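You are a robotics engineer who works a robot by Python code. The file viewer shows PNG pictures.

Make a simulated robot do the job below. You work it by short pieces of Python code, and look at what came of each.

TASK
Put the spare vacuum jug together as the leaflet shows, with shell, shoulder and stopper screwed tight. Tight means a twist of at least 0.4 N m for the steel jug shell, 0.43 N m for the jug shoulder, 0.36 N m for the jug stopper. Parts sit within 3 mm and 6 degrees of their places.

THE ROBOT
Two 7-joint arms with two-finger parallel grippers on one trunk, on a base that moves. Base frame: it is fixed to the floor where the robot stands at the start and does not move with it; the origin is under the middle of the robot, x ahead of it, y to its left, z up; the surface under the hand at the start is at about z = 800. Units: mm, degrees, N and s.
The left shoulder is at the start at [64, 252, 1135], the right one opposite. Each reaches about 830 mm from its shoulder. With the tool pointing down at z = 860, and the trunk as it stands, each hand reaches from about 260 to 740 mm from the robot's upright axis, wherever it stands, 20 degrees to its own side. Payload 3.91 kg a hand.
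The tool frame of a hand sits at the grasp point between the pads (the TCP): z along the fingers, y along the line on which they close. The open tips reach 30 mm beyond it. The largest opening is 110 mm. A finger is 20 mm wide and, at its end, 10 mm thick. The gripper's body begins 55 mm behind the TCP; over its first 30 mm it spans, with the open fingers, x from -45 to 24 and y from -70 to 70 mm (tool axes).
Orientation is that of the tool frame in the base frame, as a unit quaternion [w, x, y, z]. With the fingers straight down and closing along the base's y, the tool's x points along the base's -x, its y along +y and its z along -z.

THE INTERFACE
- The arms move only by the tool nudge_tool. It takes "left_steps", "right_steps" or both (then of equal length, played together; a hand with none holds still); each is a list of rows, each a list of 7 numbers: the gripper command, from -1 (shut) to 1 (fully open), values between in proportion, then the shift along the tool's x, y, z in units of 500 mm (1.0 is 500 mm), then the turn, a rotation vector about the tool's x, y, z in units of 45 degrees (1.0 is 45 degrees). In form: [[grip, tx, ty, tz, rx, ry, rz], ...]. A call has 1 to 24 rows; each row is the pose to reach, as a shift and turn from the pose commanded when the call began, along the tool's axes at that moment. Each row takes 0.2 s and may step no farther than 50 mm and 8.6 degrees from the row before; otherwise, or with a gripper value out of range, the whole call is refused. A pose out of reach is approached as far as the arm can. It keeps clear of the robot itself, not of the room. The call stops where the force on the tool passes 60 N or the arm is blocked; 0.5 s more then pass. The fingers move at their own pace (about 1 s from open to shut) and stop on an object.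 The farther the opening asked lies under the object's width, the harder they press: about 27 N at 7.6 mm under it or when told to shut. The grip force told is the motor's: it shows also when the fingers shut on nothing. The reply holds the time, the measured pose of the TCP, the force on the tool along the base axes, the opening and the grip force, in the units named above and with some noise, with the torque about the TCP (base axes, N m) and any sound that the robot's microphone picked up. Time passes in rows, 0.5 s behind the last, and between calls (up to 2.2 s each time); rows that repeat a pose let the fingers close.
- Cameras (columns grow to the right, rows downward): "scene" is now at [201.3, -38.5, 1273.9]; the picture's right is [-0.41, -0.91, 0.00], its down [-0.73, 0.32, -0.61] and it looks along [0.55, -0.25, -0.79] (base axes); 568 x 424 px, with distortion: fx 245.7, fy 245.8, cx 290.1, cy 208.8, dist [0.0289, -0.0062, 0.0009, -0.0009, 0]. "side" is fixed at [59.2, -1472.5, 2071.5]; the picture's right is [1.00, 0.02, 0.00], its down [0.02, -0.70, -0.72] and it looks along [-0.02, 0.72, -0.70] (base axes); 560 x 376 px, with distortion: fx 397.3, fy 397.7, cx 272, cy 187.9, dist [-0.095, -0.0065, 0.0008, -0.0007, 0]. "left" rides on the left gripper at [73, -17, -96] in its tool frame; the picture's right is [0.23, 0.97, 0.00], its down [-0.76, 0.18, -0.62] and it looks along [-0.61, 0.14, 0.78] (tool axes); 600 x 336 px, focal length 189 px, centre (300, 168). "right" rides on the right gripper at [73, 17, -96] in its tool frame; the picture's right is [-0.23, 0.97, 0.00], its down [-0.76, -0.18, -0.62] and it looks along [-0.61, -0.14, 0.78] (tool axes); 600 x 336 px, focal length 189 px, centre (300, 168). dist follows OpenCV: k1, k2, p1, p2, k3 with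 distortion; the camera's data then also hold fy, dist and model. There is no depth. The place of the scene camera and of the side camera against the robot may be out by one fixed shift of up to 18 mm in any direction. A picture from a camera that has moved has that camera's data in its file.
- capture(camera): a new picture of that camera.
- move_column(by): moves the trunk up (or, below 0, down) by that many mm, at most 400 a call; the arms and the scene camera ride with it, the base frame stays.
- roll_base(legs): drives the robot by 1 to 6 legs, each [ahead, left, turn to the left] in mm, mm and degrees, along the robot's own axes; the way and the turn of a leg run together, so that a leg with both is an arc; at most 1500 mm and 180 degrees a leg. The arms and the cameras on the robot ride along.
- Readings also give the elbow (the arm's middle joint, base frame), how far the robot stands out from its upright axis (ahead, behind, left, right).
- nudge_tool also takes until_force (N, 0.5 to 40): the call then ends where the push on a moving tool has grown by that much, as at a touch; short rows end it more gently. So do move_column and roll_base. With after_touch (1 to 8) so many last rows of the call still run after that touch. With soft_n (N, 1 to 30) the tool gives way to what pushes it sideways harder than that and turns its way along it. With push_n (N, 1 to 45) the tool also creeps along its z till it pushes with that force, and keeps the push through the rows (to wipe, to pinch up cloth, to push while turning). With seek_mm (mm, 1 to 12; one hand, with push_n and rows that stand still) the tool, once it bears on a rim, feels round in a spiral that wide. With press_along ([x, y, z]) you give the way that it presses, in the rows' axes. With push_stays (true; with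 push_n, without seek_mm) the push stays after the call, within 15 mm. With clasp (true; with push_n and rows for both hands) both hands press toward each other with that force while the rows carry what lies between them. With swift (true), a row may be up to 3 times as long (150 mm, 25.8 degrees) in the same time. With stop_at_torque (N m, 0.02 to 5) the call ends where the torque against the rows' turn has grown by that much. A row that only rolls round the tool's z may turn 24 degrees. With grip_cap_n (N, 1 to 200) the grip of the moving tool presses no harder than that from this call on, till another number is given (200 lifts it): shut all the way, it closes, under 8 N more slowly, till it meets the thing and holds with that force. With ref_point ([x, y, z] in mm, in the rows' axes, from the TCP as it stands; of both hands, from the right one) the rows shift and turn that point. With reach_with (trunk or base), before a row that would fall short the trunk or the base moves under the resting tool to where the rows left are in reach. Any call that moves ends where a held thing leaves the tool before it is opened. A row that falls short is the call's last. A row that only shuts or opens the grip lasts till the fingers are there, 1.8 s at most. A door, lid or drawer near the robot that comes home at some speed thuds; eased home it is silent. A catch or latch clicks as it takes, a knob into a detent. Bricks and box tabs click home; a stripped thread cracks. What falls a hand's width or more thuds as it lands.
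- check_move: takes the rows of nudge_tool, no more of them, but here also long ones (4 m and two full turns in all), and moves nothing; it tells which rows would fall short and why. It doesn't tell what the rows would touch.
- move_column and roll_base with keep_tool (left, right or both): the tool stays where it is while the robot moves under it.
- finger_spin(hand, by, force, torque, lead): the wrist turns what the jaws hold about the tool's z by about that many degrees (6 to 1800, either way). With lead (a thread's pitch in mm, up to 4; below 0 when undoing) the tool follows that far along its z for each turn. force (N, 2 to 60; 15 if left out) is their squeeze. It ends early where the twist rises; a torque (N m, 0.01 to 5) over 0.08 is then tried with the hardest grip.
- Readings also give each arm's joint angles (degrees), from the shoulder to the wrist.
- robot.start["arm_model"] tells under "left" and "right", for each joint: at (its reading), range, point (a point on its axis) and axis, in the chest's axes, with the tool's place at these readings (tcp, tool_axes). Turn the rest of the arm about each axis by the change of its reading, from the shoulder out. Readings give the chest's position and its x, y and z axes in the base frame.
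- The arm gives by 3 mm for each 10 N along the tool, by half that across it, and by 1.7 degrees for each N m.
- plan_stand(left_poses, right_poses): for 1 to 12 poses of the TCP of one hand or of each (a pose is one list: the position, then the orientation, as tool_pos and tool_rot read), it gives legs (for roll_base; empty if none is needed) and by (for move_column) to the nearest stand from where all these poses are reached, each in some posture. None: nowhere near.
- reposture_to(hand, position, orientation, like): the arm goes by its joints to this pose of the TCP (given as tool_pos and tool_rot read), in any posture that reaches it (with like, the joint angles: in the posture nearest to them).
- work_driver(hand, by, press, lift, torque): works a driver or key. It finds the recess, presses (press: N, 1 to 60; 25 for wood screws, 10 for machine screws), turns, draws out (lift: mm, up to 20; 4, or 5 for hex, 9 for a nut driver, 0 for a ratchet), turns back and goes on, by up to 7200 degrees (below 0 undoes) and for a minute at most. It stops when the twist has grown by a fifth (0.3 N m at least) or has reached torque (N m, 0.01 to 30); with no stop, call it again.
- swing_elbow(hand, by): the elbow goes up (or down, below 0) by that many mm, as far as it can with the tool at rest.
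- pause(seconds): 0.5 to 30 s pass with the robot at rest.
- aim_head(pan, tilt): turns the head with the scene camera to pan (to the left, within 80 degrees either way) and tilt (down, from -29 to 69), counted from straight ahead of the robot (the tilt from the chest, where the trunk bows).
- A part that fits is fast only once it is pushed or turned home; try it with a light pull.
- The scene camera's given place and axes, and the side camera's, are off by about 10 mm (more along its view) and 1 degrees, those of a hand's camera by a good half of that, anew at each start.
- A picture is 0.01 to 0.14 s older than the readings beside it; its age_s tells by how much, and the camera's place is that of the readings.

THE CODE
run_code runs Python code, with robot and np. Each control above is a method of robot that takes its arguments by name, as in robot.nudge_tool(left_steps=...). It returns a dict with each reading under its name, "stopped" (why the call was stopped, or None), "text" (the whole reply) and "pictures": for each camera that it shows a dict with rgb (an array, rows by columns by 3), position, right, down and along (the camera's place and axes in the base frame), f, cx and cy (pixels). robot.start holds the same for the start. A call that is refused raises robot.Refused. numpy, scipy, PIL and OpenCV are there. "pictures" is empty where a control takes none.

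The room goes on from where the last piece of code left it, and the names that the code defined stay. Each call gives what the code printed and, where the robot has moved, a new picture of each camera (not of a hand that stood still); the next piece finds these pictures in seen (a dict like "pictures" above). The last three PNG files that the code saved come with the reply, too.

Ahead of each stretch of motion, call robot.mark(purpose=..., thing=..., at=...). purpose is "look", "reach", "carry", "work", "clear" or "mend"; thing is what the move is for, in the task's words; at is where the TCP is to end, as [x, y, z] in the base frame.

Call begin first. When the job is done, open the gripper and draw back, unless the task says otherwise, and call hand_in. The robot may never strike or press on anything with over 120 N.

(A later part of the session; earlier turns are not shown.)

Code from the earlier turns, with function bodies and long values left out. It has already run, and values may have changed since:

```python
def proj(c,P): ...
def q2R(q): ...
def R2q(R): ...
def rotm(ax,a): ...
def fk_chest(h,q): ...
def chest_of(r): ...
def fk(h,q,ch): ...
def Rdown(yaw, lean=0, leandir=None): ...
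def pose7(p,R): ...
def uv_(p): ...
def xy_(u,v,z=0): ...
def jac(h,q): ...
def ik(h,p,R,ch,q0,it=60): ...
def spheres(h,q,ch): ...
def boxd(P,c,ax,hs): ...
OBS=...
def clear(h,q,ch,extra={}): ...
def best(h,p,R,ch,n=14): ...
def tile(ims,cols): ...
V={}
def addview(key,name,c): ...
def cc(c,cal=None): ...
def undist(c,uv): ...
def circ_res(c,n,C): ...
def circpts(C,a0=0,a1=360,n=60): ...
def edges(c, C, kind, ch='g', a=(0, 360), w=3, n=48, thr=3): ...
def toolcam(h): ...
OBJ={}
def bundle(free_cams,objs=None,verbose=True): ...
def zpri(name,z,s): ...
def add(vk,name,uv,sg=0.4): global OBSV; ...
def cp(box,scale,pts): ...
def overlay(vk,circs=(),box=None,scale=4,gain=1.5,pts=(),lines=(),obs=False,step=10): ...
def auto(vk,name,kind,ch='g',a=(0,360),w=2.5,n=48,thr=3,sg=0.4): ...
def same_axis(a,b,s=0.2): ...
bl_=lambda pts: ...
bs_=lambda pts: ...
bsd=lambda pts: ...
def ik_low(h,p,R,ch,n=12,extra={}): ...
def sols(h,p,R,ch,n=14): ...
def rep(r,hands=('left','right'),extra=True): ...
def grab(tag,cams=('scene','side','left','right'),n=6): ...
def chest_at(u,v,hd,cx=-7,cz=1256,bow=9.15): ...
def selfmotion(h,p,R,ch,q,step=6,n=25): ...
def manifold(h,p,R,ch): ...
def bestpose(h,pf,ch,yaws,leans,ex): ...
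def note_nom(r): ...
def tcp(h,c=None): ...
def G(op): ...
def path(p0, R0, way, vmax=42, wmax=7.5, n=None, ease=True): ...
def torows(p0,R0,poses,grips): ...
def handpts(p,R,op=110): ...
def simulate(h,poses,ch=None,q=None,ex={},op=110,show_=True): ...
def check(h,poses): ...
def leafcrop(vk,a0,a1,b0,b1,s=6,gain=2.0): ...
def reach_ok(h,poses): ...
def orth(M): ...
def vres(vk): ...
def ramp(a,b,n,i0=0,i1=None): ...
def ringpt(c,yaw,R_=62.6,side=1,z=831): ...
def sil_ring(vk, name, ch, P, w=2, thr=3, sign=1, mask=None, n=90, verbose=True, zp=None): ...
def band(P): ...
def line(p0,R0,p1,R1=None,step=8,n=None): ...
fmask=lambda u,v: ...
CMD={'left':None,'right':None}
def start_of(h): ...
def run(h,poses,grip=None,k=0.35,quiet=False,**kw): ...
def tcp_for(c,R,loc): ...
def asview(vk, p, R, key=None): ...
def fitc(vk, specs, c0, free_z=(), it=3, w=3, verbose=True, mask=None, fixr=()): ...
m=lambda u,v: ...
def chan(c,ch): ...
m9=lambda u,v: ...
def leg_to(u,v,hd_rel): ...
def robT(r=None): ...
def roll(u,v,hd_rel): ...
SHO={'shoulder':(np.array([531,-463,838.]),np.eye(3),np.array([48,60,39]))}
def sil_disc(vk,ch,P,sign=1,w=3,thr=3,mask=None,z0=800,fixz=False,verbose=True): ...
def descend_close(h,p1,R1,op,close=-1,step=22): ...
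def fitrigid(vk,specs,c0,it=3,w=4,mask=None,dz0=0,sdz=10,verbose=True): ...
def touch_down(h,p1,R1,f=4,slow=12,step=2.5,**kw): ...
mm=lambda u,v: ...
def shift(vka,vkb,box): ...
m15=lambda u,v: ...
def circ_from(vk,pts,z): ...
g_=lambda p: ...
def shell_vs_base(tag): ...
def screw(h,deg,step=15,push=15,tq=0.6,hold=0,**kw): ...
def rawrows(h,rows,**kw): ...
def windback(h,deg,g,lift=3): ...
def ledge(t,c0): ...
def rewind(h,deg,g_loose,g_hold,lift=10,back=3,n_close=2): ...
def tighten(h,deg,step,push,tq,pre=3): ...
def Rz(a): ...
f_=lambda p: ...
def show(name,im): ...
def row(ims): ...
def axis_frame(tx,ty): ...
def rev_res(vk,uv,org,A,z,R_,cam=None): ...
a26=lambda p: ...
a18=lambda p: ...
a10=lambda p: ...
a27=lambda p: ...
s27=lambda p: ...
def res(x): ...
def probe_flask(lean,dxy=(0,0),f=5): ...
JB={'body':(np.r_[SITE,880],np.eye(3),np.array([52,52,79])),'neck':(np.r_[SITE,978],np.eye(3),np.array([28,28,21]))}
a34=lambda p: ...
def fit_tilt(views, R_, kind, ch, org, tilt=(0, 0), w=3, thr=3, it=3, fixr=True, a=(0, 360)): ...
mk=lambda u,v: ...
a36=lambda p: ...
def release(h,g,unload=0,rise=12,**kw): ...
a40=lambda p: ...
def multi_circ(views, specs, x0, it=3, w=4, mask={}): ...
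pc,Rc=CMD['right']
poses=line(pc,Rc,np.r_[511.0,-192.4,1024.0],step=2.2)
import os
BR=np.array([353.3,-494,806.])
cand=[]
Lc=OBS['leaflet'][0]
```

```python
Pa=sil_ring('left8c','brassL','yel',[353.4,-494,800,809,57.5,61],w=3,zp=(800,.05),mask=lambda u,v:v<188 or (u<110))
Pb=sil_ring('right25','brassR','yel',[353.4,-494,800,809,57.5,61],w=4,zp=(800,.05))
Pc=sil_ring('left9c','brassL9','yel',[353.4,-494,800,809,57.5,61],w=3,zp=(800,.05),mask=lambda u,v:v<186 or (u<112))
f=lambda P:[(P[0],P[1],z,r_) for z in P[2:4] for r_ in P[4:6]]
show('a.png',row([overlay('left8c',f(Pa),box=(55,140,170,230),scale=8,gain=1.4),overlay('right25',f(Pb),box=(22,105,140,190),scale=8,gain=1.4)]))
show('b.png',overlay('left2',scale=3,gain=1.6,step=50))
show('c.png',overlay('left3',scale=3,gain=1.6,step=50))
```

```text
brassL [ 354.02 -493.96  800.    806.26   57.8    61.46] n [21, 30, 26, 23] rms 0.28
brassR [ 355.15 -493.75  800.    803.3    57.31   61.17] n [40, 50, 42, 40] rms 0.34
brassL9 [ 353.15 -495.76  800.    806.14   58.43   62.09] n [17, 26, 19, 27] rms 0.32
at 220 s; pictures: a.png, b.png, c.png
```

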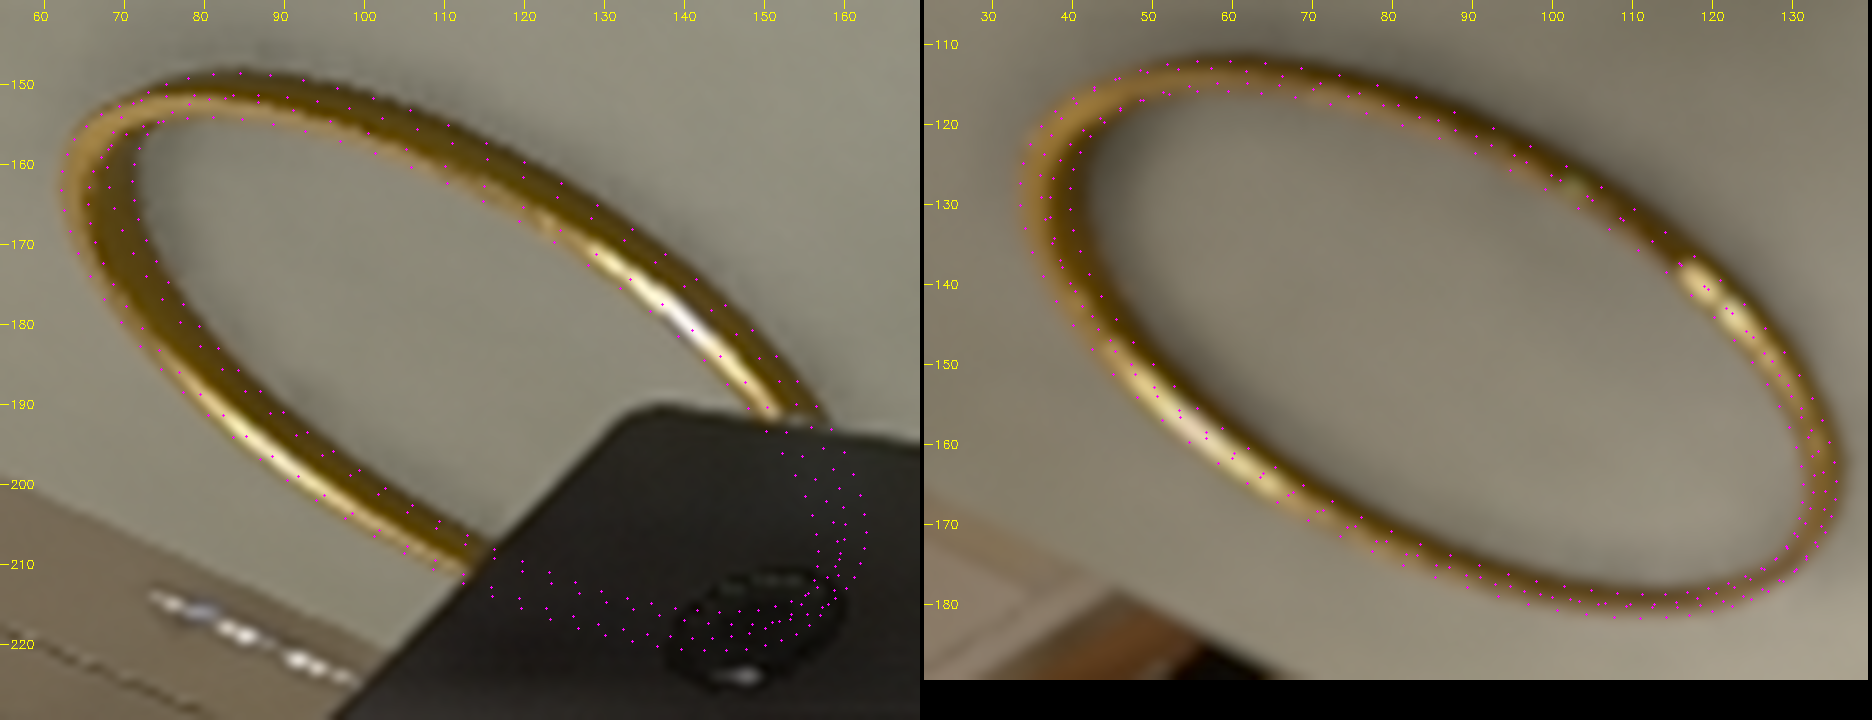

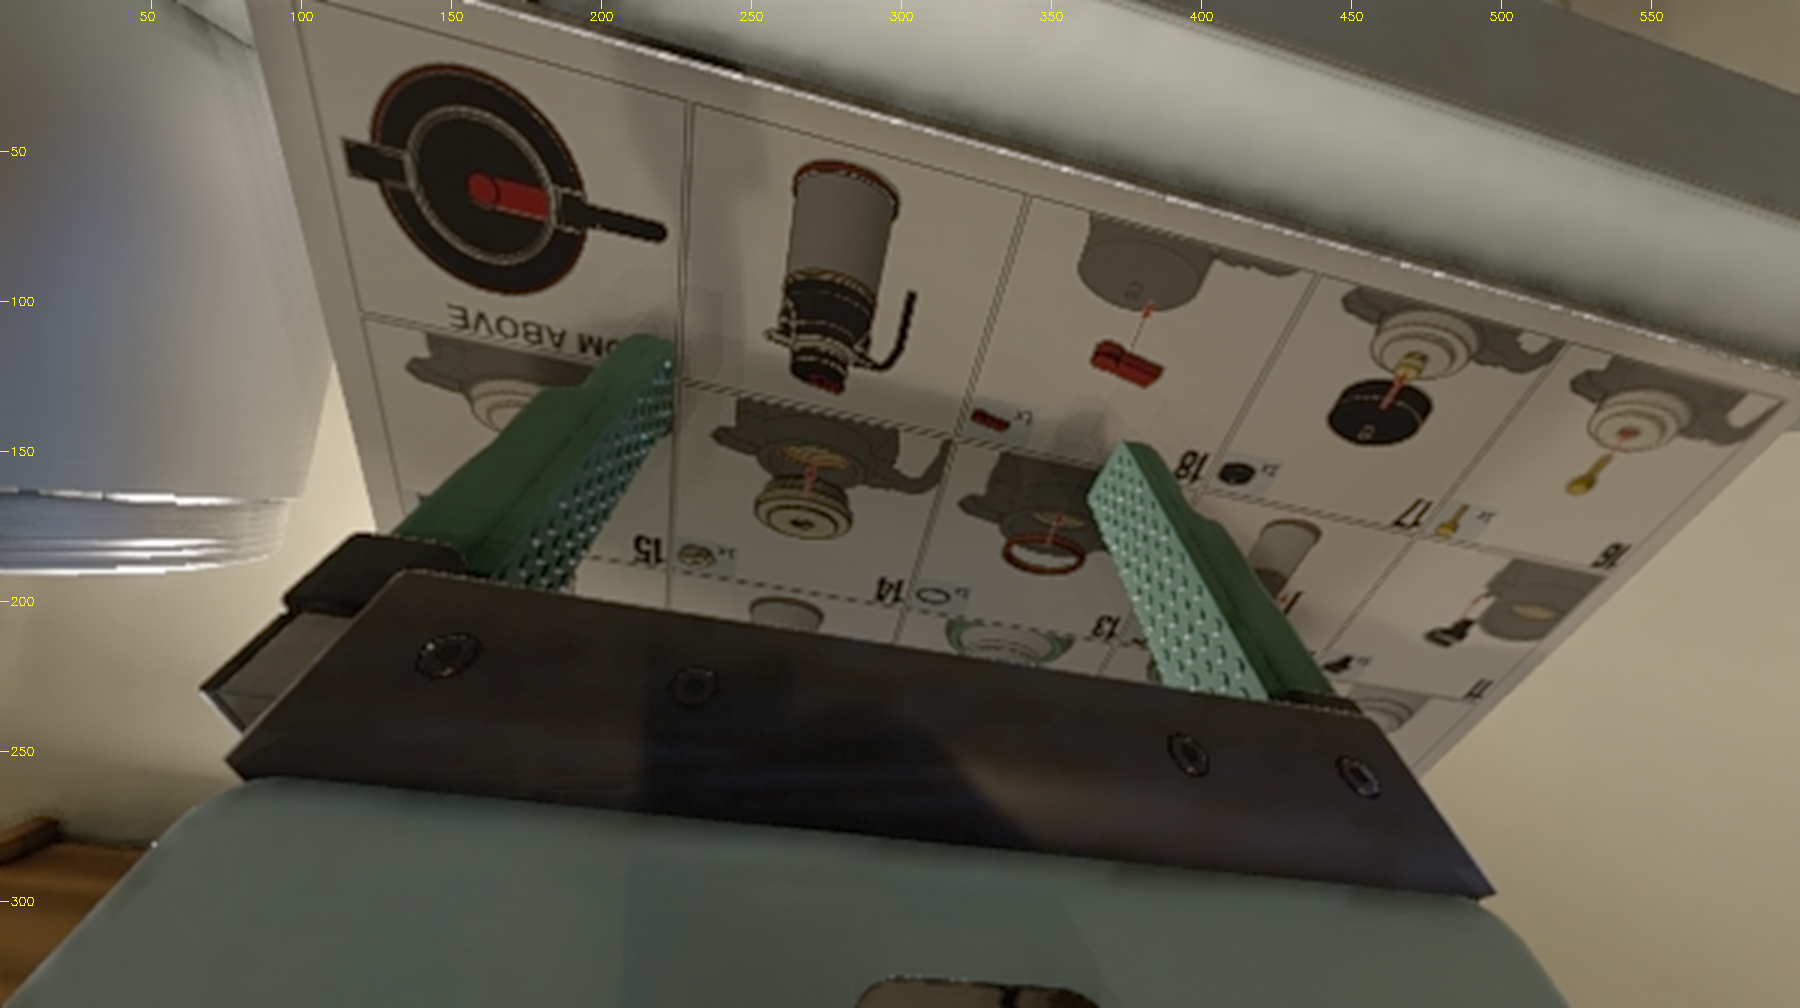

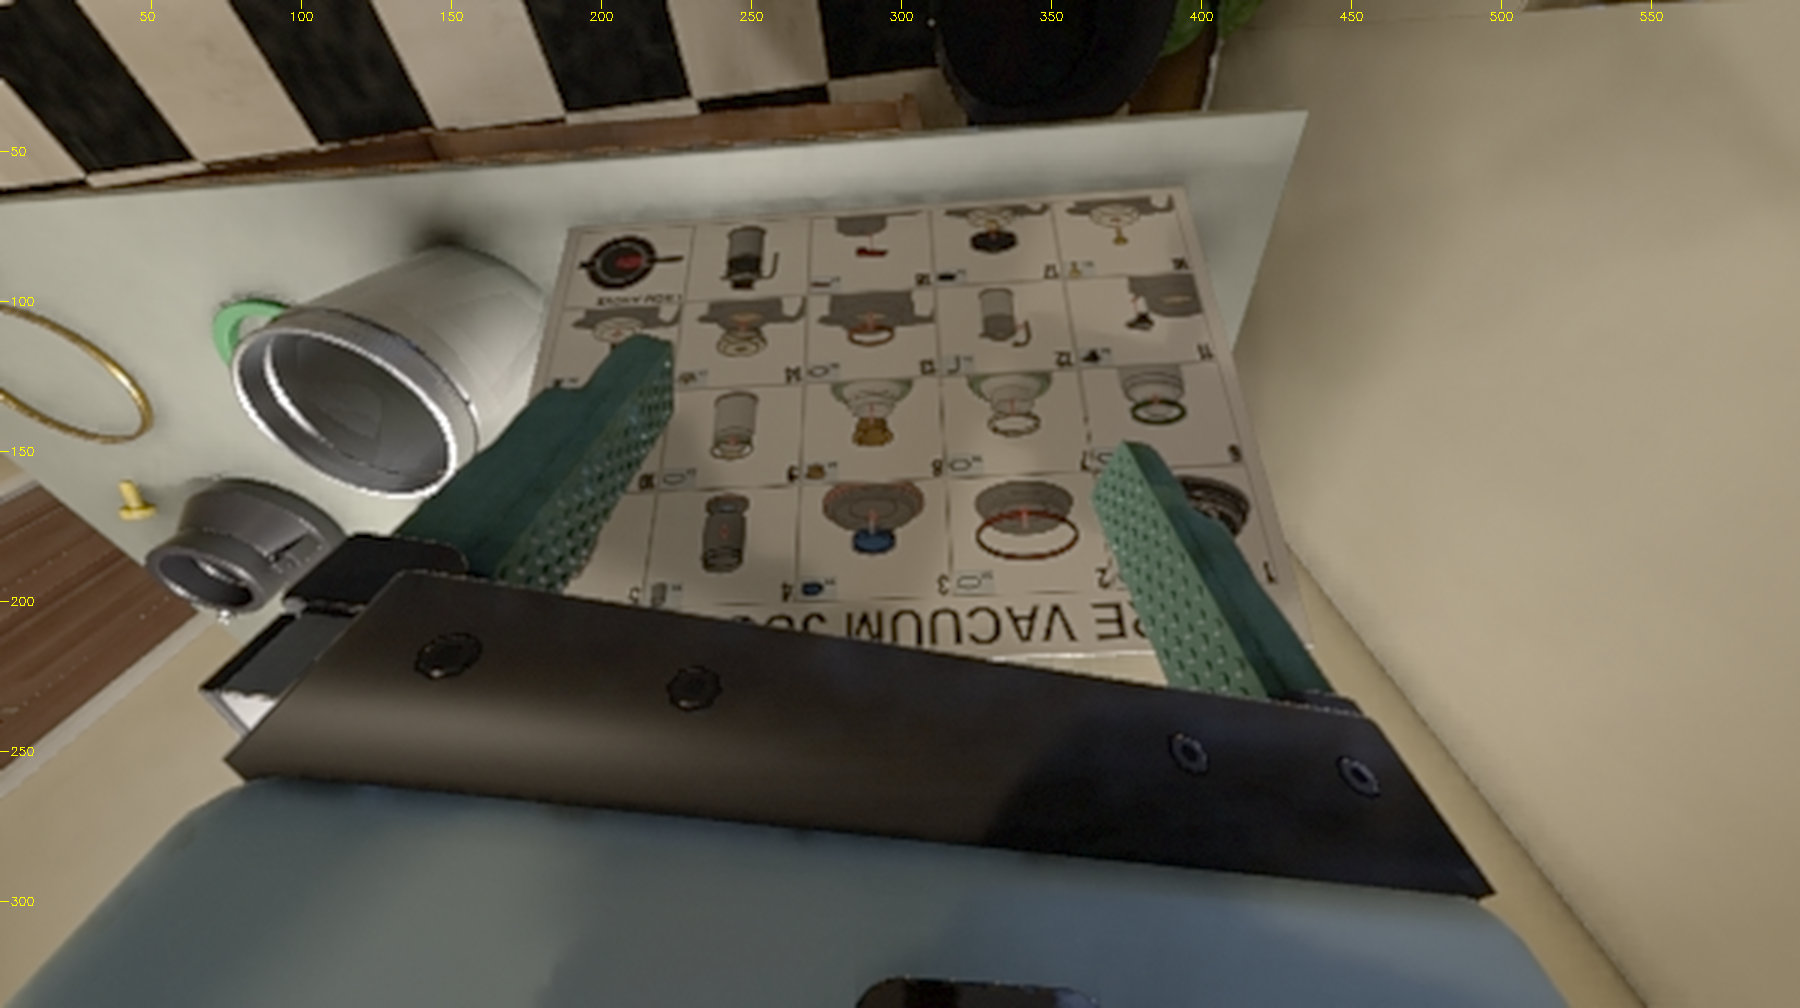

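```python
JB['neck']=(np.array([510.7,-192.2,982.]),np.eye(3),np.array([28,28,20]))
p0,R0=CMD['right']
def pinch(cen,yaw,r_=59.5,z=832.5): 
    a=np.radians(yaw);return np.array([cen[0]+r_*np.sin(a),cen[1]-r_*np.cos(a),z])
for yaw in (-45,-25,-10,10):
    Rb=Rdown(yaw);pb=pinch((354,-494),yaw)
    way=[(p0+[0,0,16],R0),(np.array([440,-340,1010.]),Rdown((4+yaw)/2)),(pb+[15,35,75],Rb),(pb+[0,0,28],Rb)]
    poses=path(p0,R0,way)
    print(yaw,pb.round(0));q=simulate('right',poses+[(pb,Rb)],ex={**JB,**SHO},op=22)
    for y2 in (yaw,yaw+25):
        pe=pinch((510.4,-192),y2,z=1000);Re=rotm(-Rdown(y2)[:,0],np.radians(-4))@Rdown(y2)
        simulate('right',path(pb,Rb,[(pb+[10,30,120],Rb),(pe+[-30,-80,60],Re),(pe+[0,0,45],Re),(pe,Re)]),q=q,ex={**JB,**SHO},op=10)
print(Re[:,1])
```

```text
-45 [ 312. -536.  832.]
rows 14 end q [  54.  111. -121.  126.   40.  -26.  121.] elbow [ 266. -642. 1309.] {'leaflet': (95, 0), 'cabinet': (77, 0), 'wall': (262, 0), 'counter': (2, 13), 'body': (41, 2), 'neck': (11, 1), 'shoulder': (90, 13)}
ik short at 3 3.6
ik short at 4 13.6
ik short at 5 15.6
ik short at 6 10.6
rows 14 end q [-38. 121.  24. 125.  96. -60. 130.] elbow [ 434. -480. 1357.] {'leaflet': (117, 13), 'cabinet': (54, 13), 'wall': (281, 13), 'counter': (27, 0), 'body': (6, 13), 'neck': (12, 13), 'shoulder': (96, 0)}
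ik short at 3 3.4
ik short at 4 10.7
ik short at 5 9.2
ik short at 6 0.8
rows 14 end q [-36. 121.  21. 122.  96. -59. 102.] elbow [ 430. -483. 1362.] {'leaflet': (129, 13), 'cabinet': (53, 11), 'wall': (271, 13), 'counter': (27, 0), 'body': (6, 13), 'neck': (12, 12), 'shoulder': (96, 0)}
-25 [ 329. -548.  832.]
rows 14 end q [  52.  111. -117.  122.   47.  -24.   94.] elbow [ 271. -640. 1311.] {'leaflet': (96, 0), 'cabinet': (77, 0), 'wall': (263, 0), 'counter': (2, 13), 'body': (39, 2), 'neck': (9, 1), 'shoulder': (84, 13)}
rows 14 end q [  37.   64.  -28.  123.   72. -108.  102.] elbow [ 396. -520. 1124.] {'leaflet': (129, 13), 'cabinet': (87, 9), 'wall': (280, 11), 'counter': (27, 0), 'body': (6, 13), 'neck': (10, 13), 'shoulder': (90, 0)}
rows 14 end q [  37.   63.  -28.  119.   70. -108.   73.] elbow [ 398. -518. 1125.] {'leaflet': (127, 13), 'cabinet': (73, 10), 'wall': (261, 11), 'counter': (27, 0), 'body': (6, 13), 'neck': (18, 12), 'shoulder': (90, 0)}
-10 [ 344. -553.  832.]
rows 14 end q [  49.  110. -113.  120.   53.  -23.   75.] elbow [ 278. -637. 1312.] {'leaflet': (98, 0), 'cabinet': (78, 0), 'wall': (264, 0), 'counter': (2, 13), 'body': (38, 2), 'neck': (8, 1), 'shoulder': (84, 13)}
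rows 14 end q [  37.   64.  -28.  121.   71. -108.   85.] elbow [ 397. -520. 1125.] {'leaflet': (128, 13), 'cabinet': (80, 10), 'wall': (272, 11), 'counter': (27, 0), 'body': (6, 13), 'neck': (16, 13), 'shoulder': (89, 0)}
rows 14 end q [  39.   62.  -28.  117.   68. -108.   56.] elbow [ 401. -513. 1123.] {'leaflet': (124, 13), 'cabinet': (65, 10), 'wall': (234, 13), 'counter': (27, 0), 'body': (6, 13), 'neck': (14, 12), 'shoulder': (90, 0)}
10 [ 364. -553.  832.]
rows 14 end q [  46.  108. -108.  118.   60.  -23.   50.] elbow [ 287. -633. 1310.] {'leaflet': (99, 0), 'cabinet': (78, 0), 'wall': (264, 0), 'counter': (2, 13), 'body': (39, 2), 'neck': (9, 1), 'shoulder': (78, 13)}
rows 14 end q [  40.   64.  -31.  117.   70. -106.   62.] elbow [ 402. -518. 1132.] {'leaflet': (125, 13), 'cabinet': (67, 10), 'wall': (242, 11), 'counter': (27, 0), 'body': (6, 13), 'neck': (16, 13), 'shoulder': (84, 0)}
rows 15 end q [  43.   62.  -32.  113.   67. -106.   35.] elbow [ 409. -504. 1127.] {'leaflet': (118, 14), 'cabinet': (55, 11), 'wall': (208, 14), 'counter': (26, 0), 'body': (6, 14), 'neck': (8, 14), 'shoulder': (84, 0)}
[-0.57217923  0.81715663 -0.06975647]
at 220 s; pictures: none, as the robot has not moved
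```

```python
yaw=-10;Rb=Rdown(yaw);pb=pinch((354,-494),yaw)
way=[(p0+[-3,-3,20],R0),(np.array([450,-320,1025.]),Rdown(-3)),(pb+[15,35,85],Rb),(pb+[0,0,26],Rb)]
poses=path(p0,R0,way)
simulate('right',poses,ex={**JB,**SHO},op=37)
robot.mark(purpose='reach',thing='brass ring',at=[float(x) for x in pb])
if reach_ok('right',poses):
    run('right',poses,ramp(G(37),G(20),len(poses),4,9))
    grab('50',('right',));asview('right50',*CMD['right'],key='right50c')
    show('a.png',overlay('right50c',f([354,-494,800,806,57.6,61.4]),box=(260,20,500,200),scale=7,gain=1.3))
```

```text
rows 13 end q [  49.  114. -110.  123.   59.  -25.   68.] elbow [ 261. -639. 1333.] {'leaflet': (101, 0), 'cabinet': (76, 0), 'wall': (265, 0), 'counter': (28, 12), 'body': (46, 2), 'neck': (15, 1), 'shoulder': (91, 12)}
t 223.0 right tcp [ 343.1 -553.2  856. ] err [-0.6 -0.6 -2.5] [ 0.5 -0.   0.2] rd-cam [-0.7  0.  -0.4]
  F [0.2, -0.1, -0.1] T [-0.03, 0.02, -0.01] open 20.2 grip 0.1 q [51, 114, -112, 123, 60, -25, 67] elbow [253, -642, 1330]
  | right joints allow a turn about the tool's z of: [140.0, -360.0]
at 223 s; pictures: scene, right, side, a.png
```

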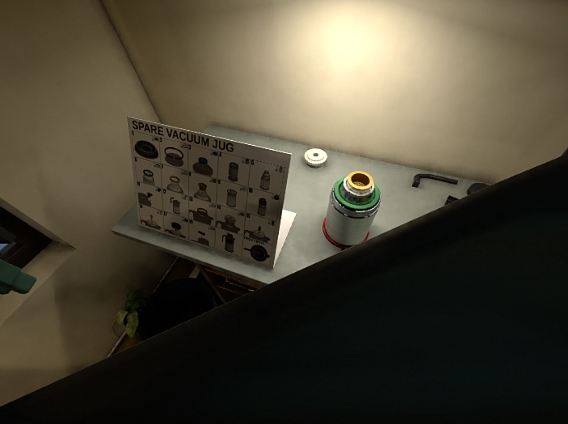

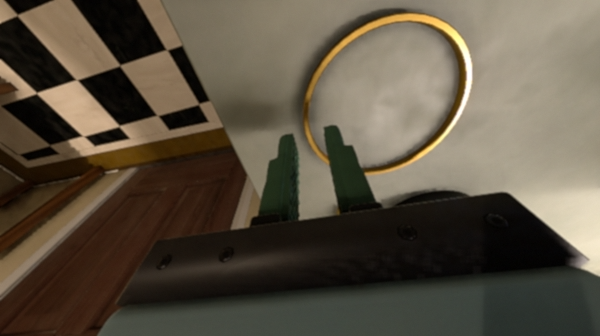

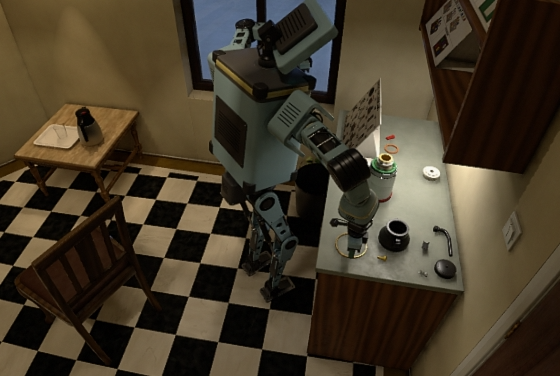

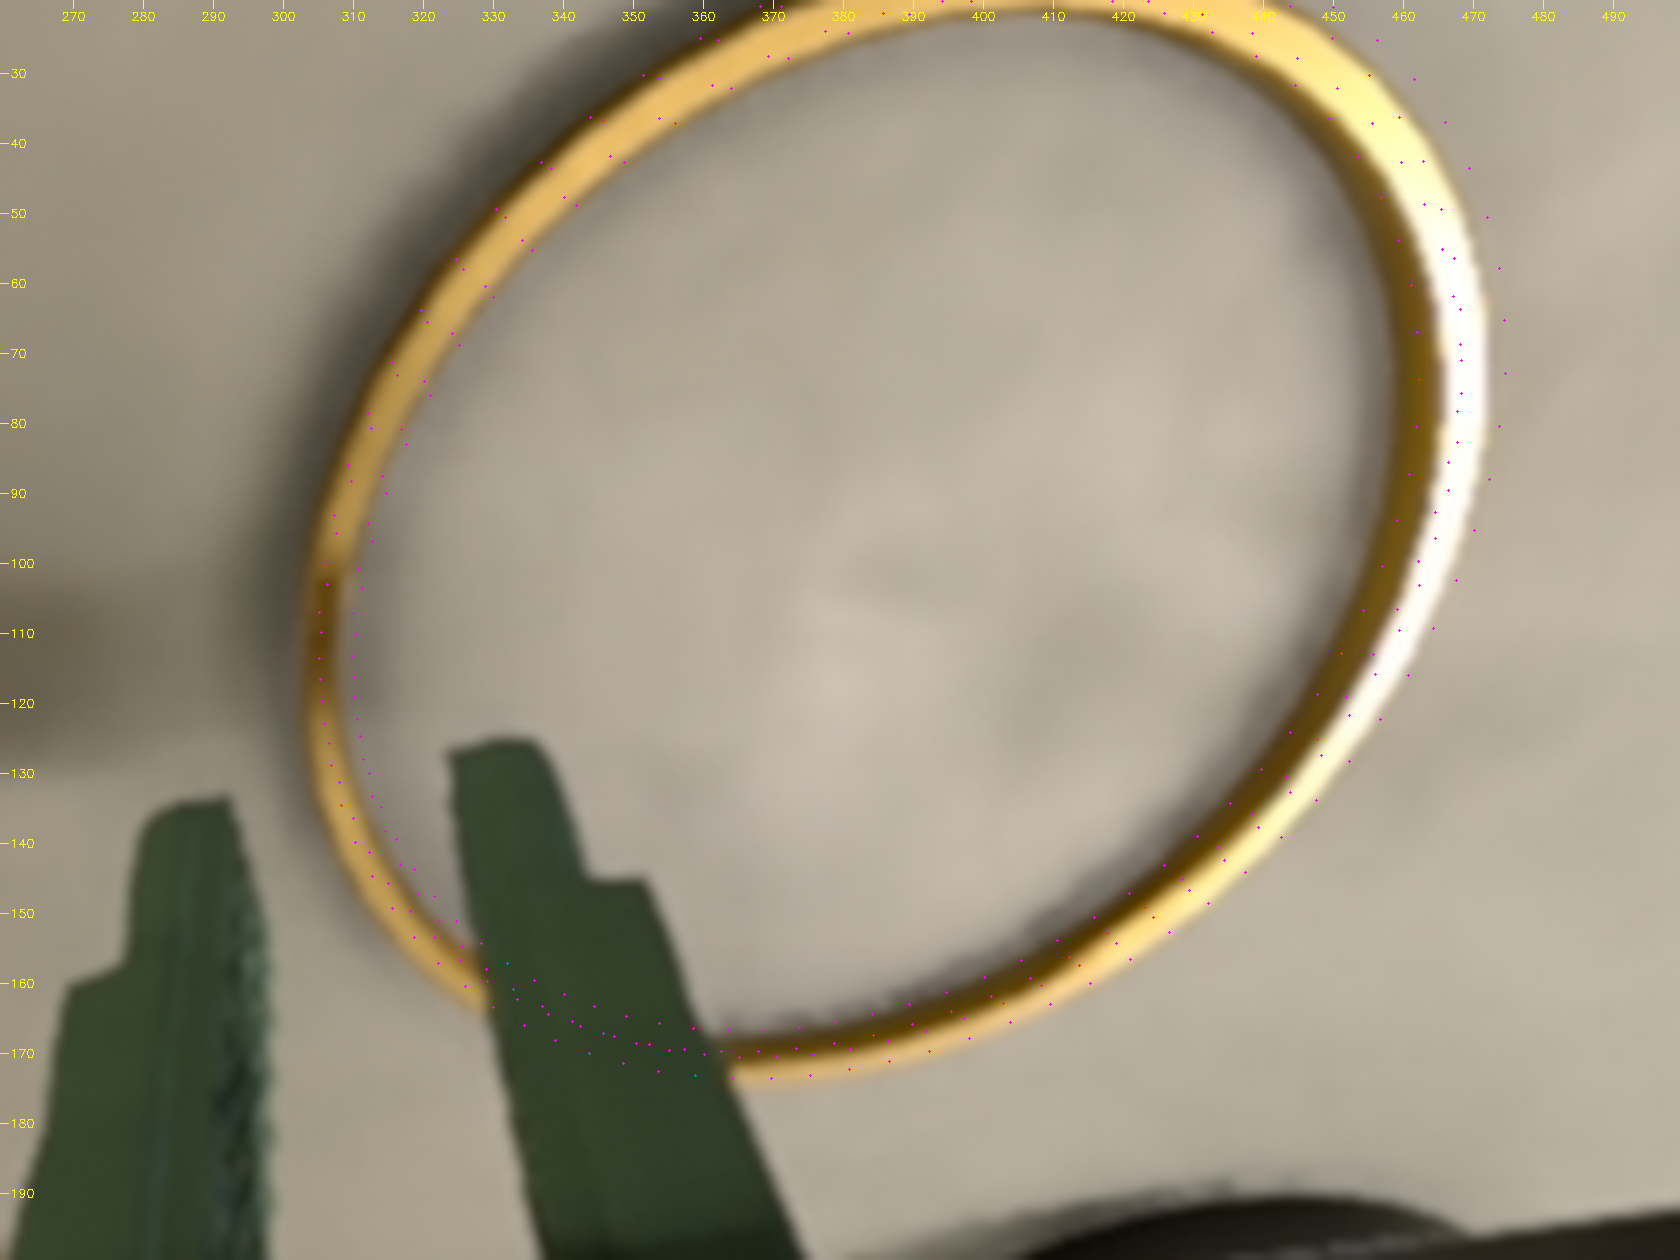

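```python
mk=lambda u,v: not(325<u<368 and v>150)
Pb=sil_ring('right50c','brass','yel',[354,-496,800,806,57.6,61.4],w=4,zp=(800,.05),mask=mk)
x=multi_circ(['right50c'],[('+','R',4,(0,110),806.,2)],[354,-496,57.6])
show('a.png',overlay('right50c',f(Pb),box=(290,0,490,190),scale=8,gain=1.3))
print([tcp('right')[0].round(1) for i in range(5)],CMD['right'][0])
```

```text
brass [ 354.54 -495.93  800.    806.76   57.95   61.3 ] n [22, 42, 32, 23] rms 0.44
[ 353.96 -495.76   57.78] [60] [-0.1] 0.41
[array([ 343.1, -553.2,  856. ]), array([ 343.1, -553.2,  856. ]), array([ 343.1, -553.2,  856. ]), array([ 343.1, -553.2,  856. ]), array([ 343.1, -553.2,  856. ])] [ 343.4582572  -552.81870432  857.62379269]
at 223 s; pictures: a.png
```

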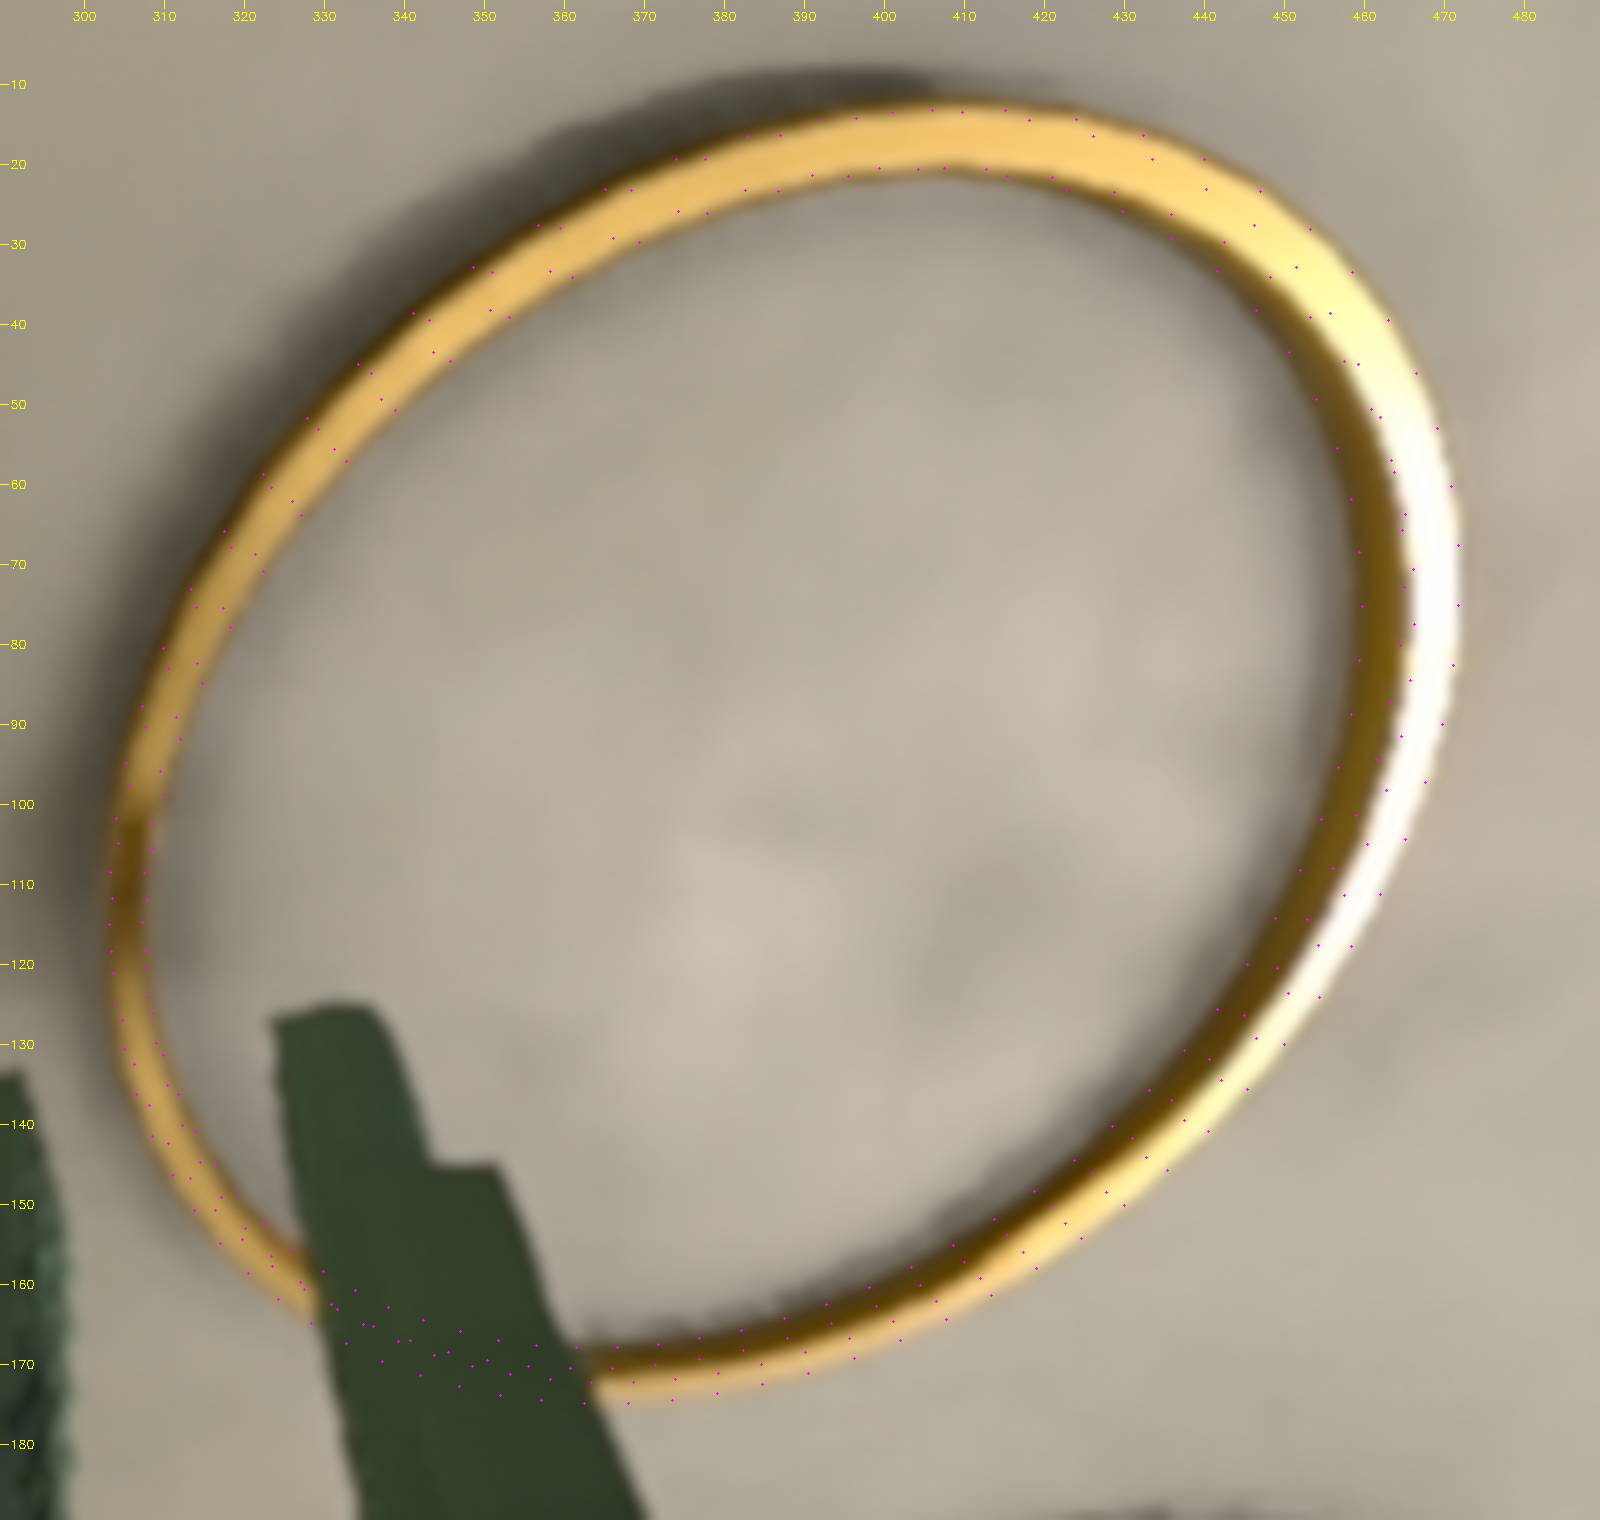

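```python
pb=pinch((354.5,-495.9),yaw,r_=59.2,z=833.0)
robot.mark(purpose='reach',thing='brass ring',at=[float(x) for x in pb])
r=descend_close('right',pb,Rb,G(16),close=-1)
grab('51',('right',));asview('right51',*CMD['right'],key='right51c')
mk=lambda u,v: not(285<u<345 and v>120)
Pb=sil_ring('right51c','brass','yel',Pb,w=4,zp=(800,.05),mask=mk)
show('a.png',overlay('right51c',f(Pb),box=(270,10,510,200),scale=7,gain=1.3))
```

```text
t 224.8 right tcp [ 345.1 -554.6  831.1] err [ 0.9 -0.4 -1.9] [-0.  -0.2  0.1] rd-cam [-0.9  0.7  1.1]
  F [0.2, 0.0, 0.4] T [-0.02, -0.03, -0.03] open 3.7 grip 27.0 q [53, 110, -116, 120, 55, -24, 72] elbow [273, -640, 1312]
  | right joints allow a turn about the tool's z of: [140.0, -360.0]
brass [ 354.88 -496.54  800.    806.66   57.4    60.86] n [11, 41, 45, 21] rms 0.44
at 225 s; pictures: scene, right, side, a.png
```

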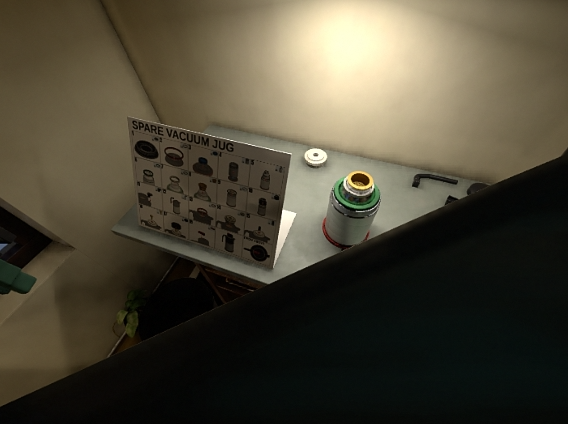

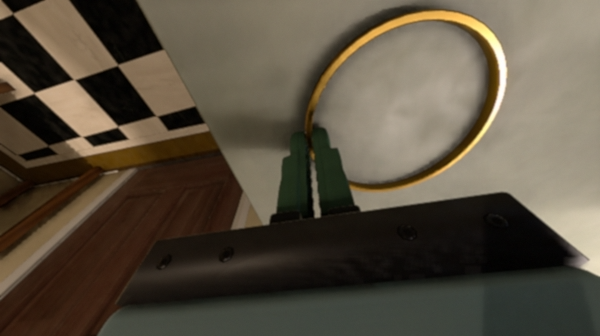

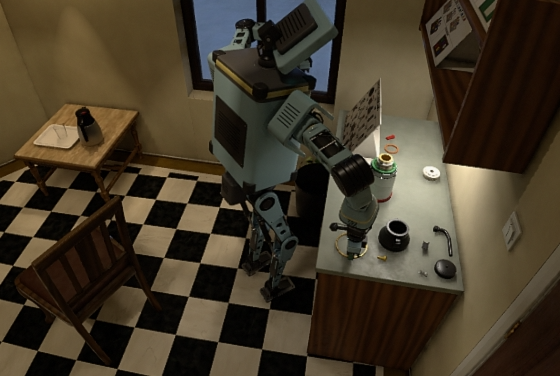

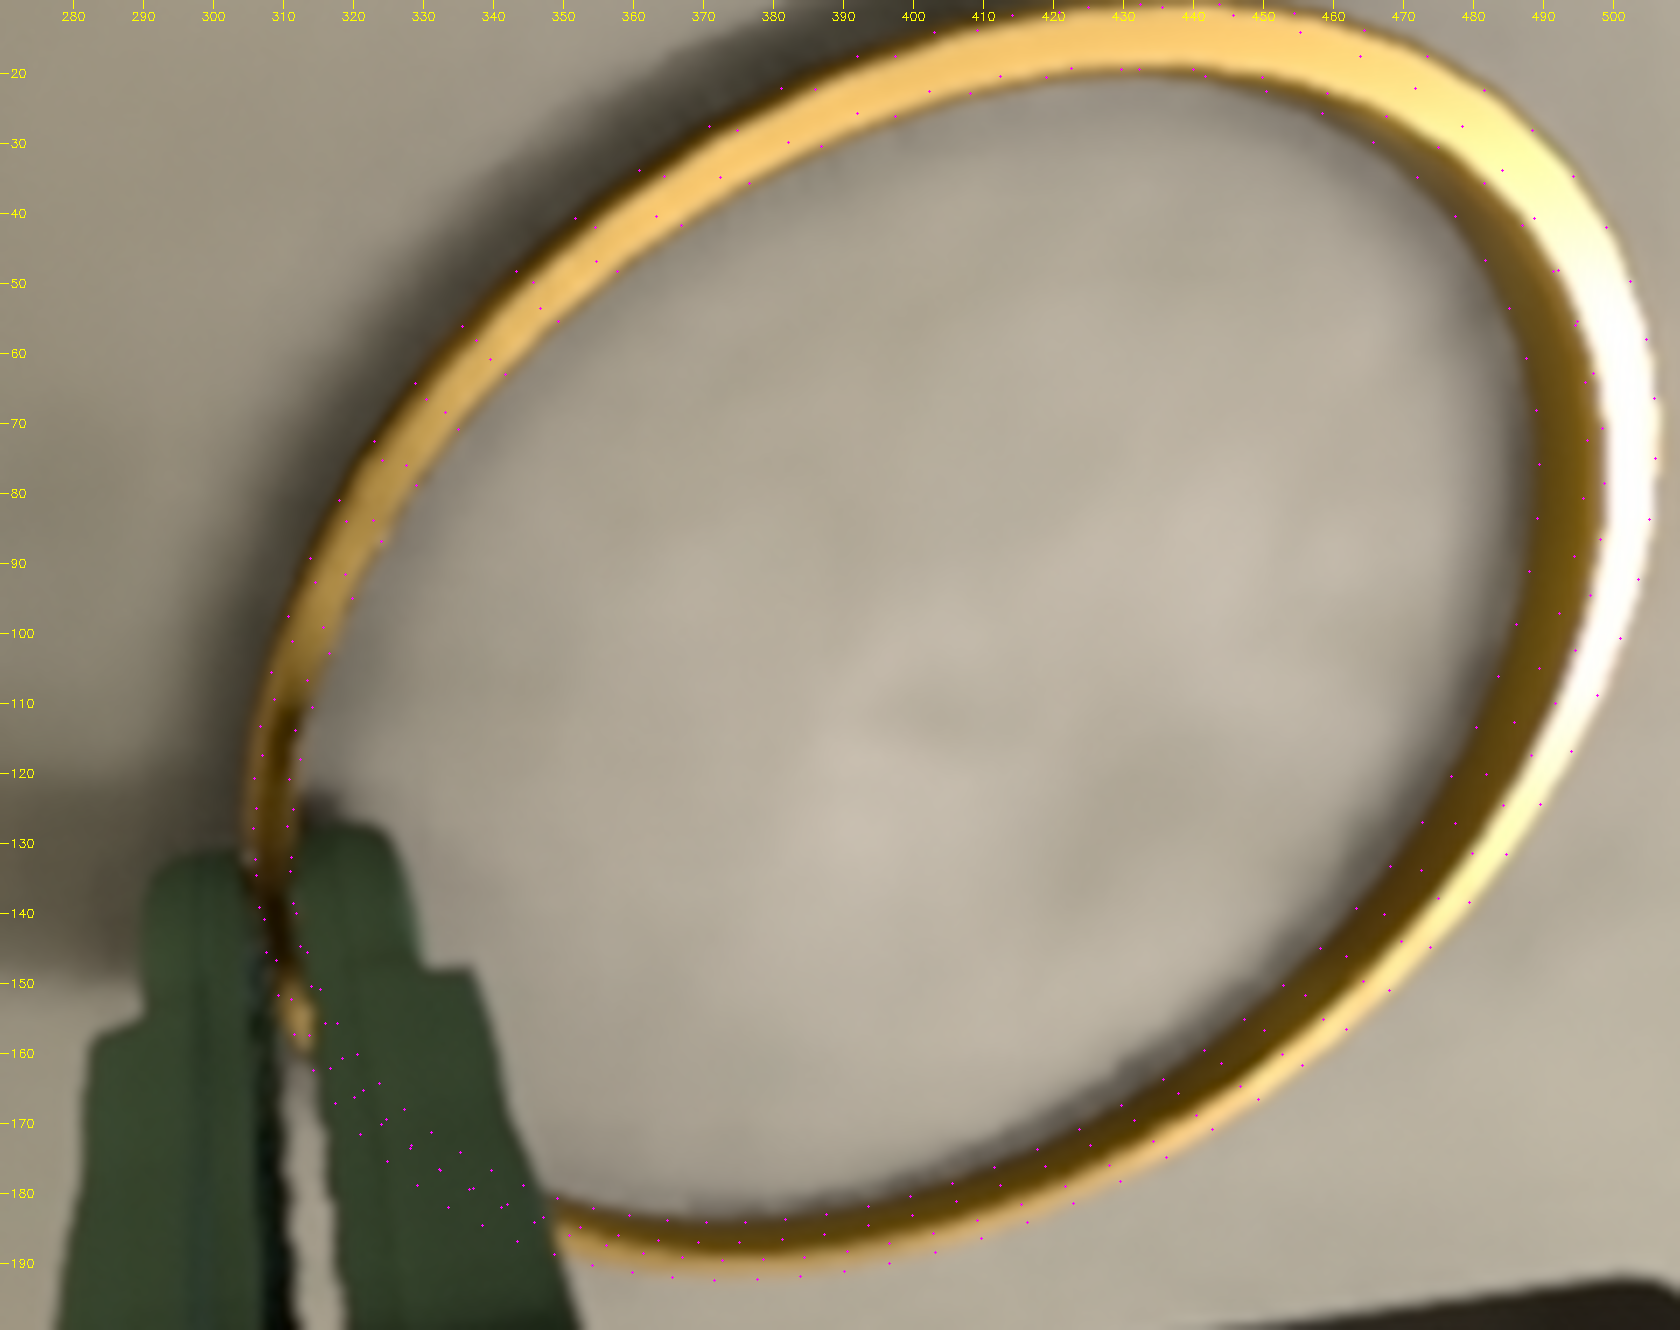

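```python
p0,R0=CMD['right'];Lb=R0.T@(np.array([354.9,-496.5,800.])-p0);print(Lb)
y2=-10;Rl=Rdown(y2)
def tiltR(y,t): return rotm(-Rdown(y)[:,0],np.radians(-t))@Rdown(y)
Re=tiltR(y2,3.5)
pe=tcp_for([510.6,-190.5,968.5],Re,Lb);pt_=tcp_for([510.6,-192,1016],Rl,Lb)
way=[(p0+[3,6,40],R0),(np.array([385,-480,975.]),Rl),(np.array([445,-375,1052.]),Rl),(pt_+[-4,-10,4],Rl),(pt_-[0,0,14],tiltR(y2,1.5)),(pe,Re)]
poses=path(p0,R0,way,vmax=36)
simulate('right',poses,ex={**JB,**SHO},op=4)
# clearance of the ring itself to the jug
def ringclear(p,R):
    a=np.radians(np.arange(0,360,5));P=p+(Lb+np.c_[57.4*np.cos(a),57.4*np.sin(a),0*a])@R.T
    rr=np.linalg.norm(P[:,:2]-[510.6,-192],axis=1)
    return min(np.min(np.hypot(np.maximum(rr-r_,0),np.maximum(P[:,2]-z_,0))) for r_,z_ in ((28,1002),(35,986),(52.3,962.5),(57,958)))
dense=[]
for a_,b_ in zip([(p0,R0)]+poses[:-1],poses): dense+=line(a_[0],a_[1],b_[0],b_[1],n=5)
print([round(ringclear(*x)) for x in dense[::3]])
robot.mark(purpose='carry',thing='brass ring round the shell neck',at=[float(x) for x in pe-[0,0,10]])
if min(ringclear(*x) for x in dense)>4 and reach_ok('right',poses):
    run('right',poses)
    grab('52',('right','scene'));asview('right52',*CMD['right'],key='right52c')
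    pc,Rc=CMD['right'];a=np.radians(np.arange(0,361,5))
    rl=lambda r_,dz:pc+(Lb+np.c_[r_*np.cos(a),r_*np.sin(a),0*a-dz])@Rc.T
    show('a.png',overlay('right52c',[(510.4,-192,957.7,56.5),(510.4,-192,962.5,52.3)],lines=[rl(60.9,6.7)],box=(270,0,520,210),scale=7,gain=1.2))
```

```text
[-0.11325703 58.76724247 32.25342523]
rows 16 end q [  50.   70.  -45.  121.   76. -100.   88.] elbow [ 409. -528. 1167.] {'leaflet': (125, 15), 'cabinet': (81, 12), 'wall': (270, 14), 'counter': (22, 0), 'body': (11, 15), 'neck': (14, 15), 'shoulder': (87, 0)}
[227, 226, 222, 217, 207, 196, 183, 169, 155, 140, 125, 111, 99, 88, 79, 71, 55, 37, 21, 18, 18, 18, 16, 27, 22, 15, 8]
t 228.4 right tcp [ 500.  -247.  1003.1] err [-0.6 -0.7 -1.2] [-0.1 -0.  -0. ] rd-cam [0.8 0.1 1.7]
  F [-0.1, -1.0, -0.1] T [0.01, -0.02, -0.03] open 3.7 grip 27.1 q [52, 70, -47, 120, 76, -99, 88] elbow [411, -529, 1171]
  | right joints allow a turn about the tool's z of: [80.0, -260.0]
at 228 s; pictures: scene, right, side, a.png
```

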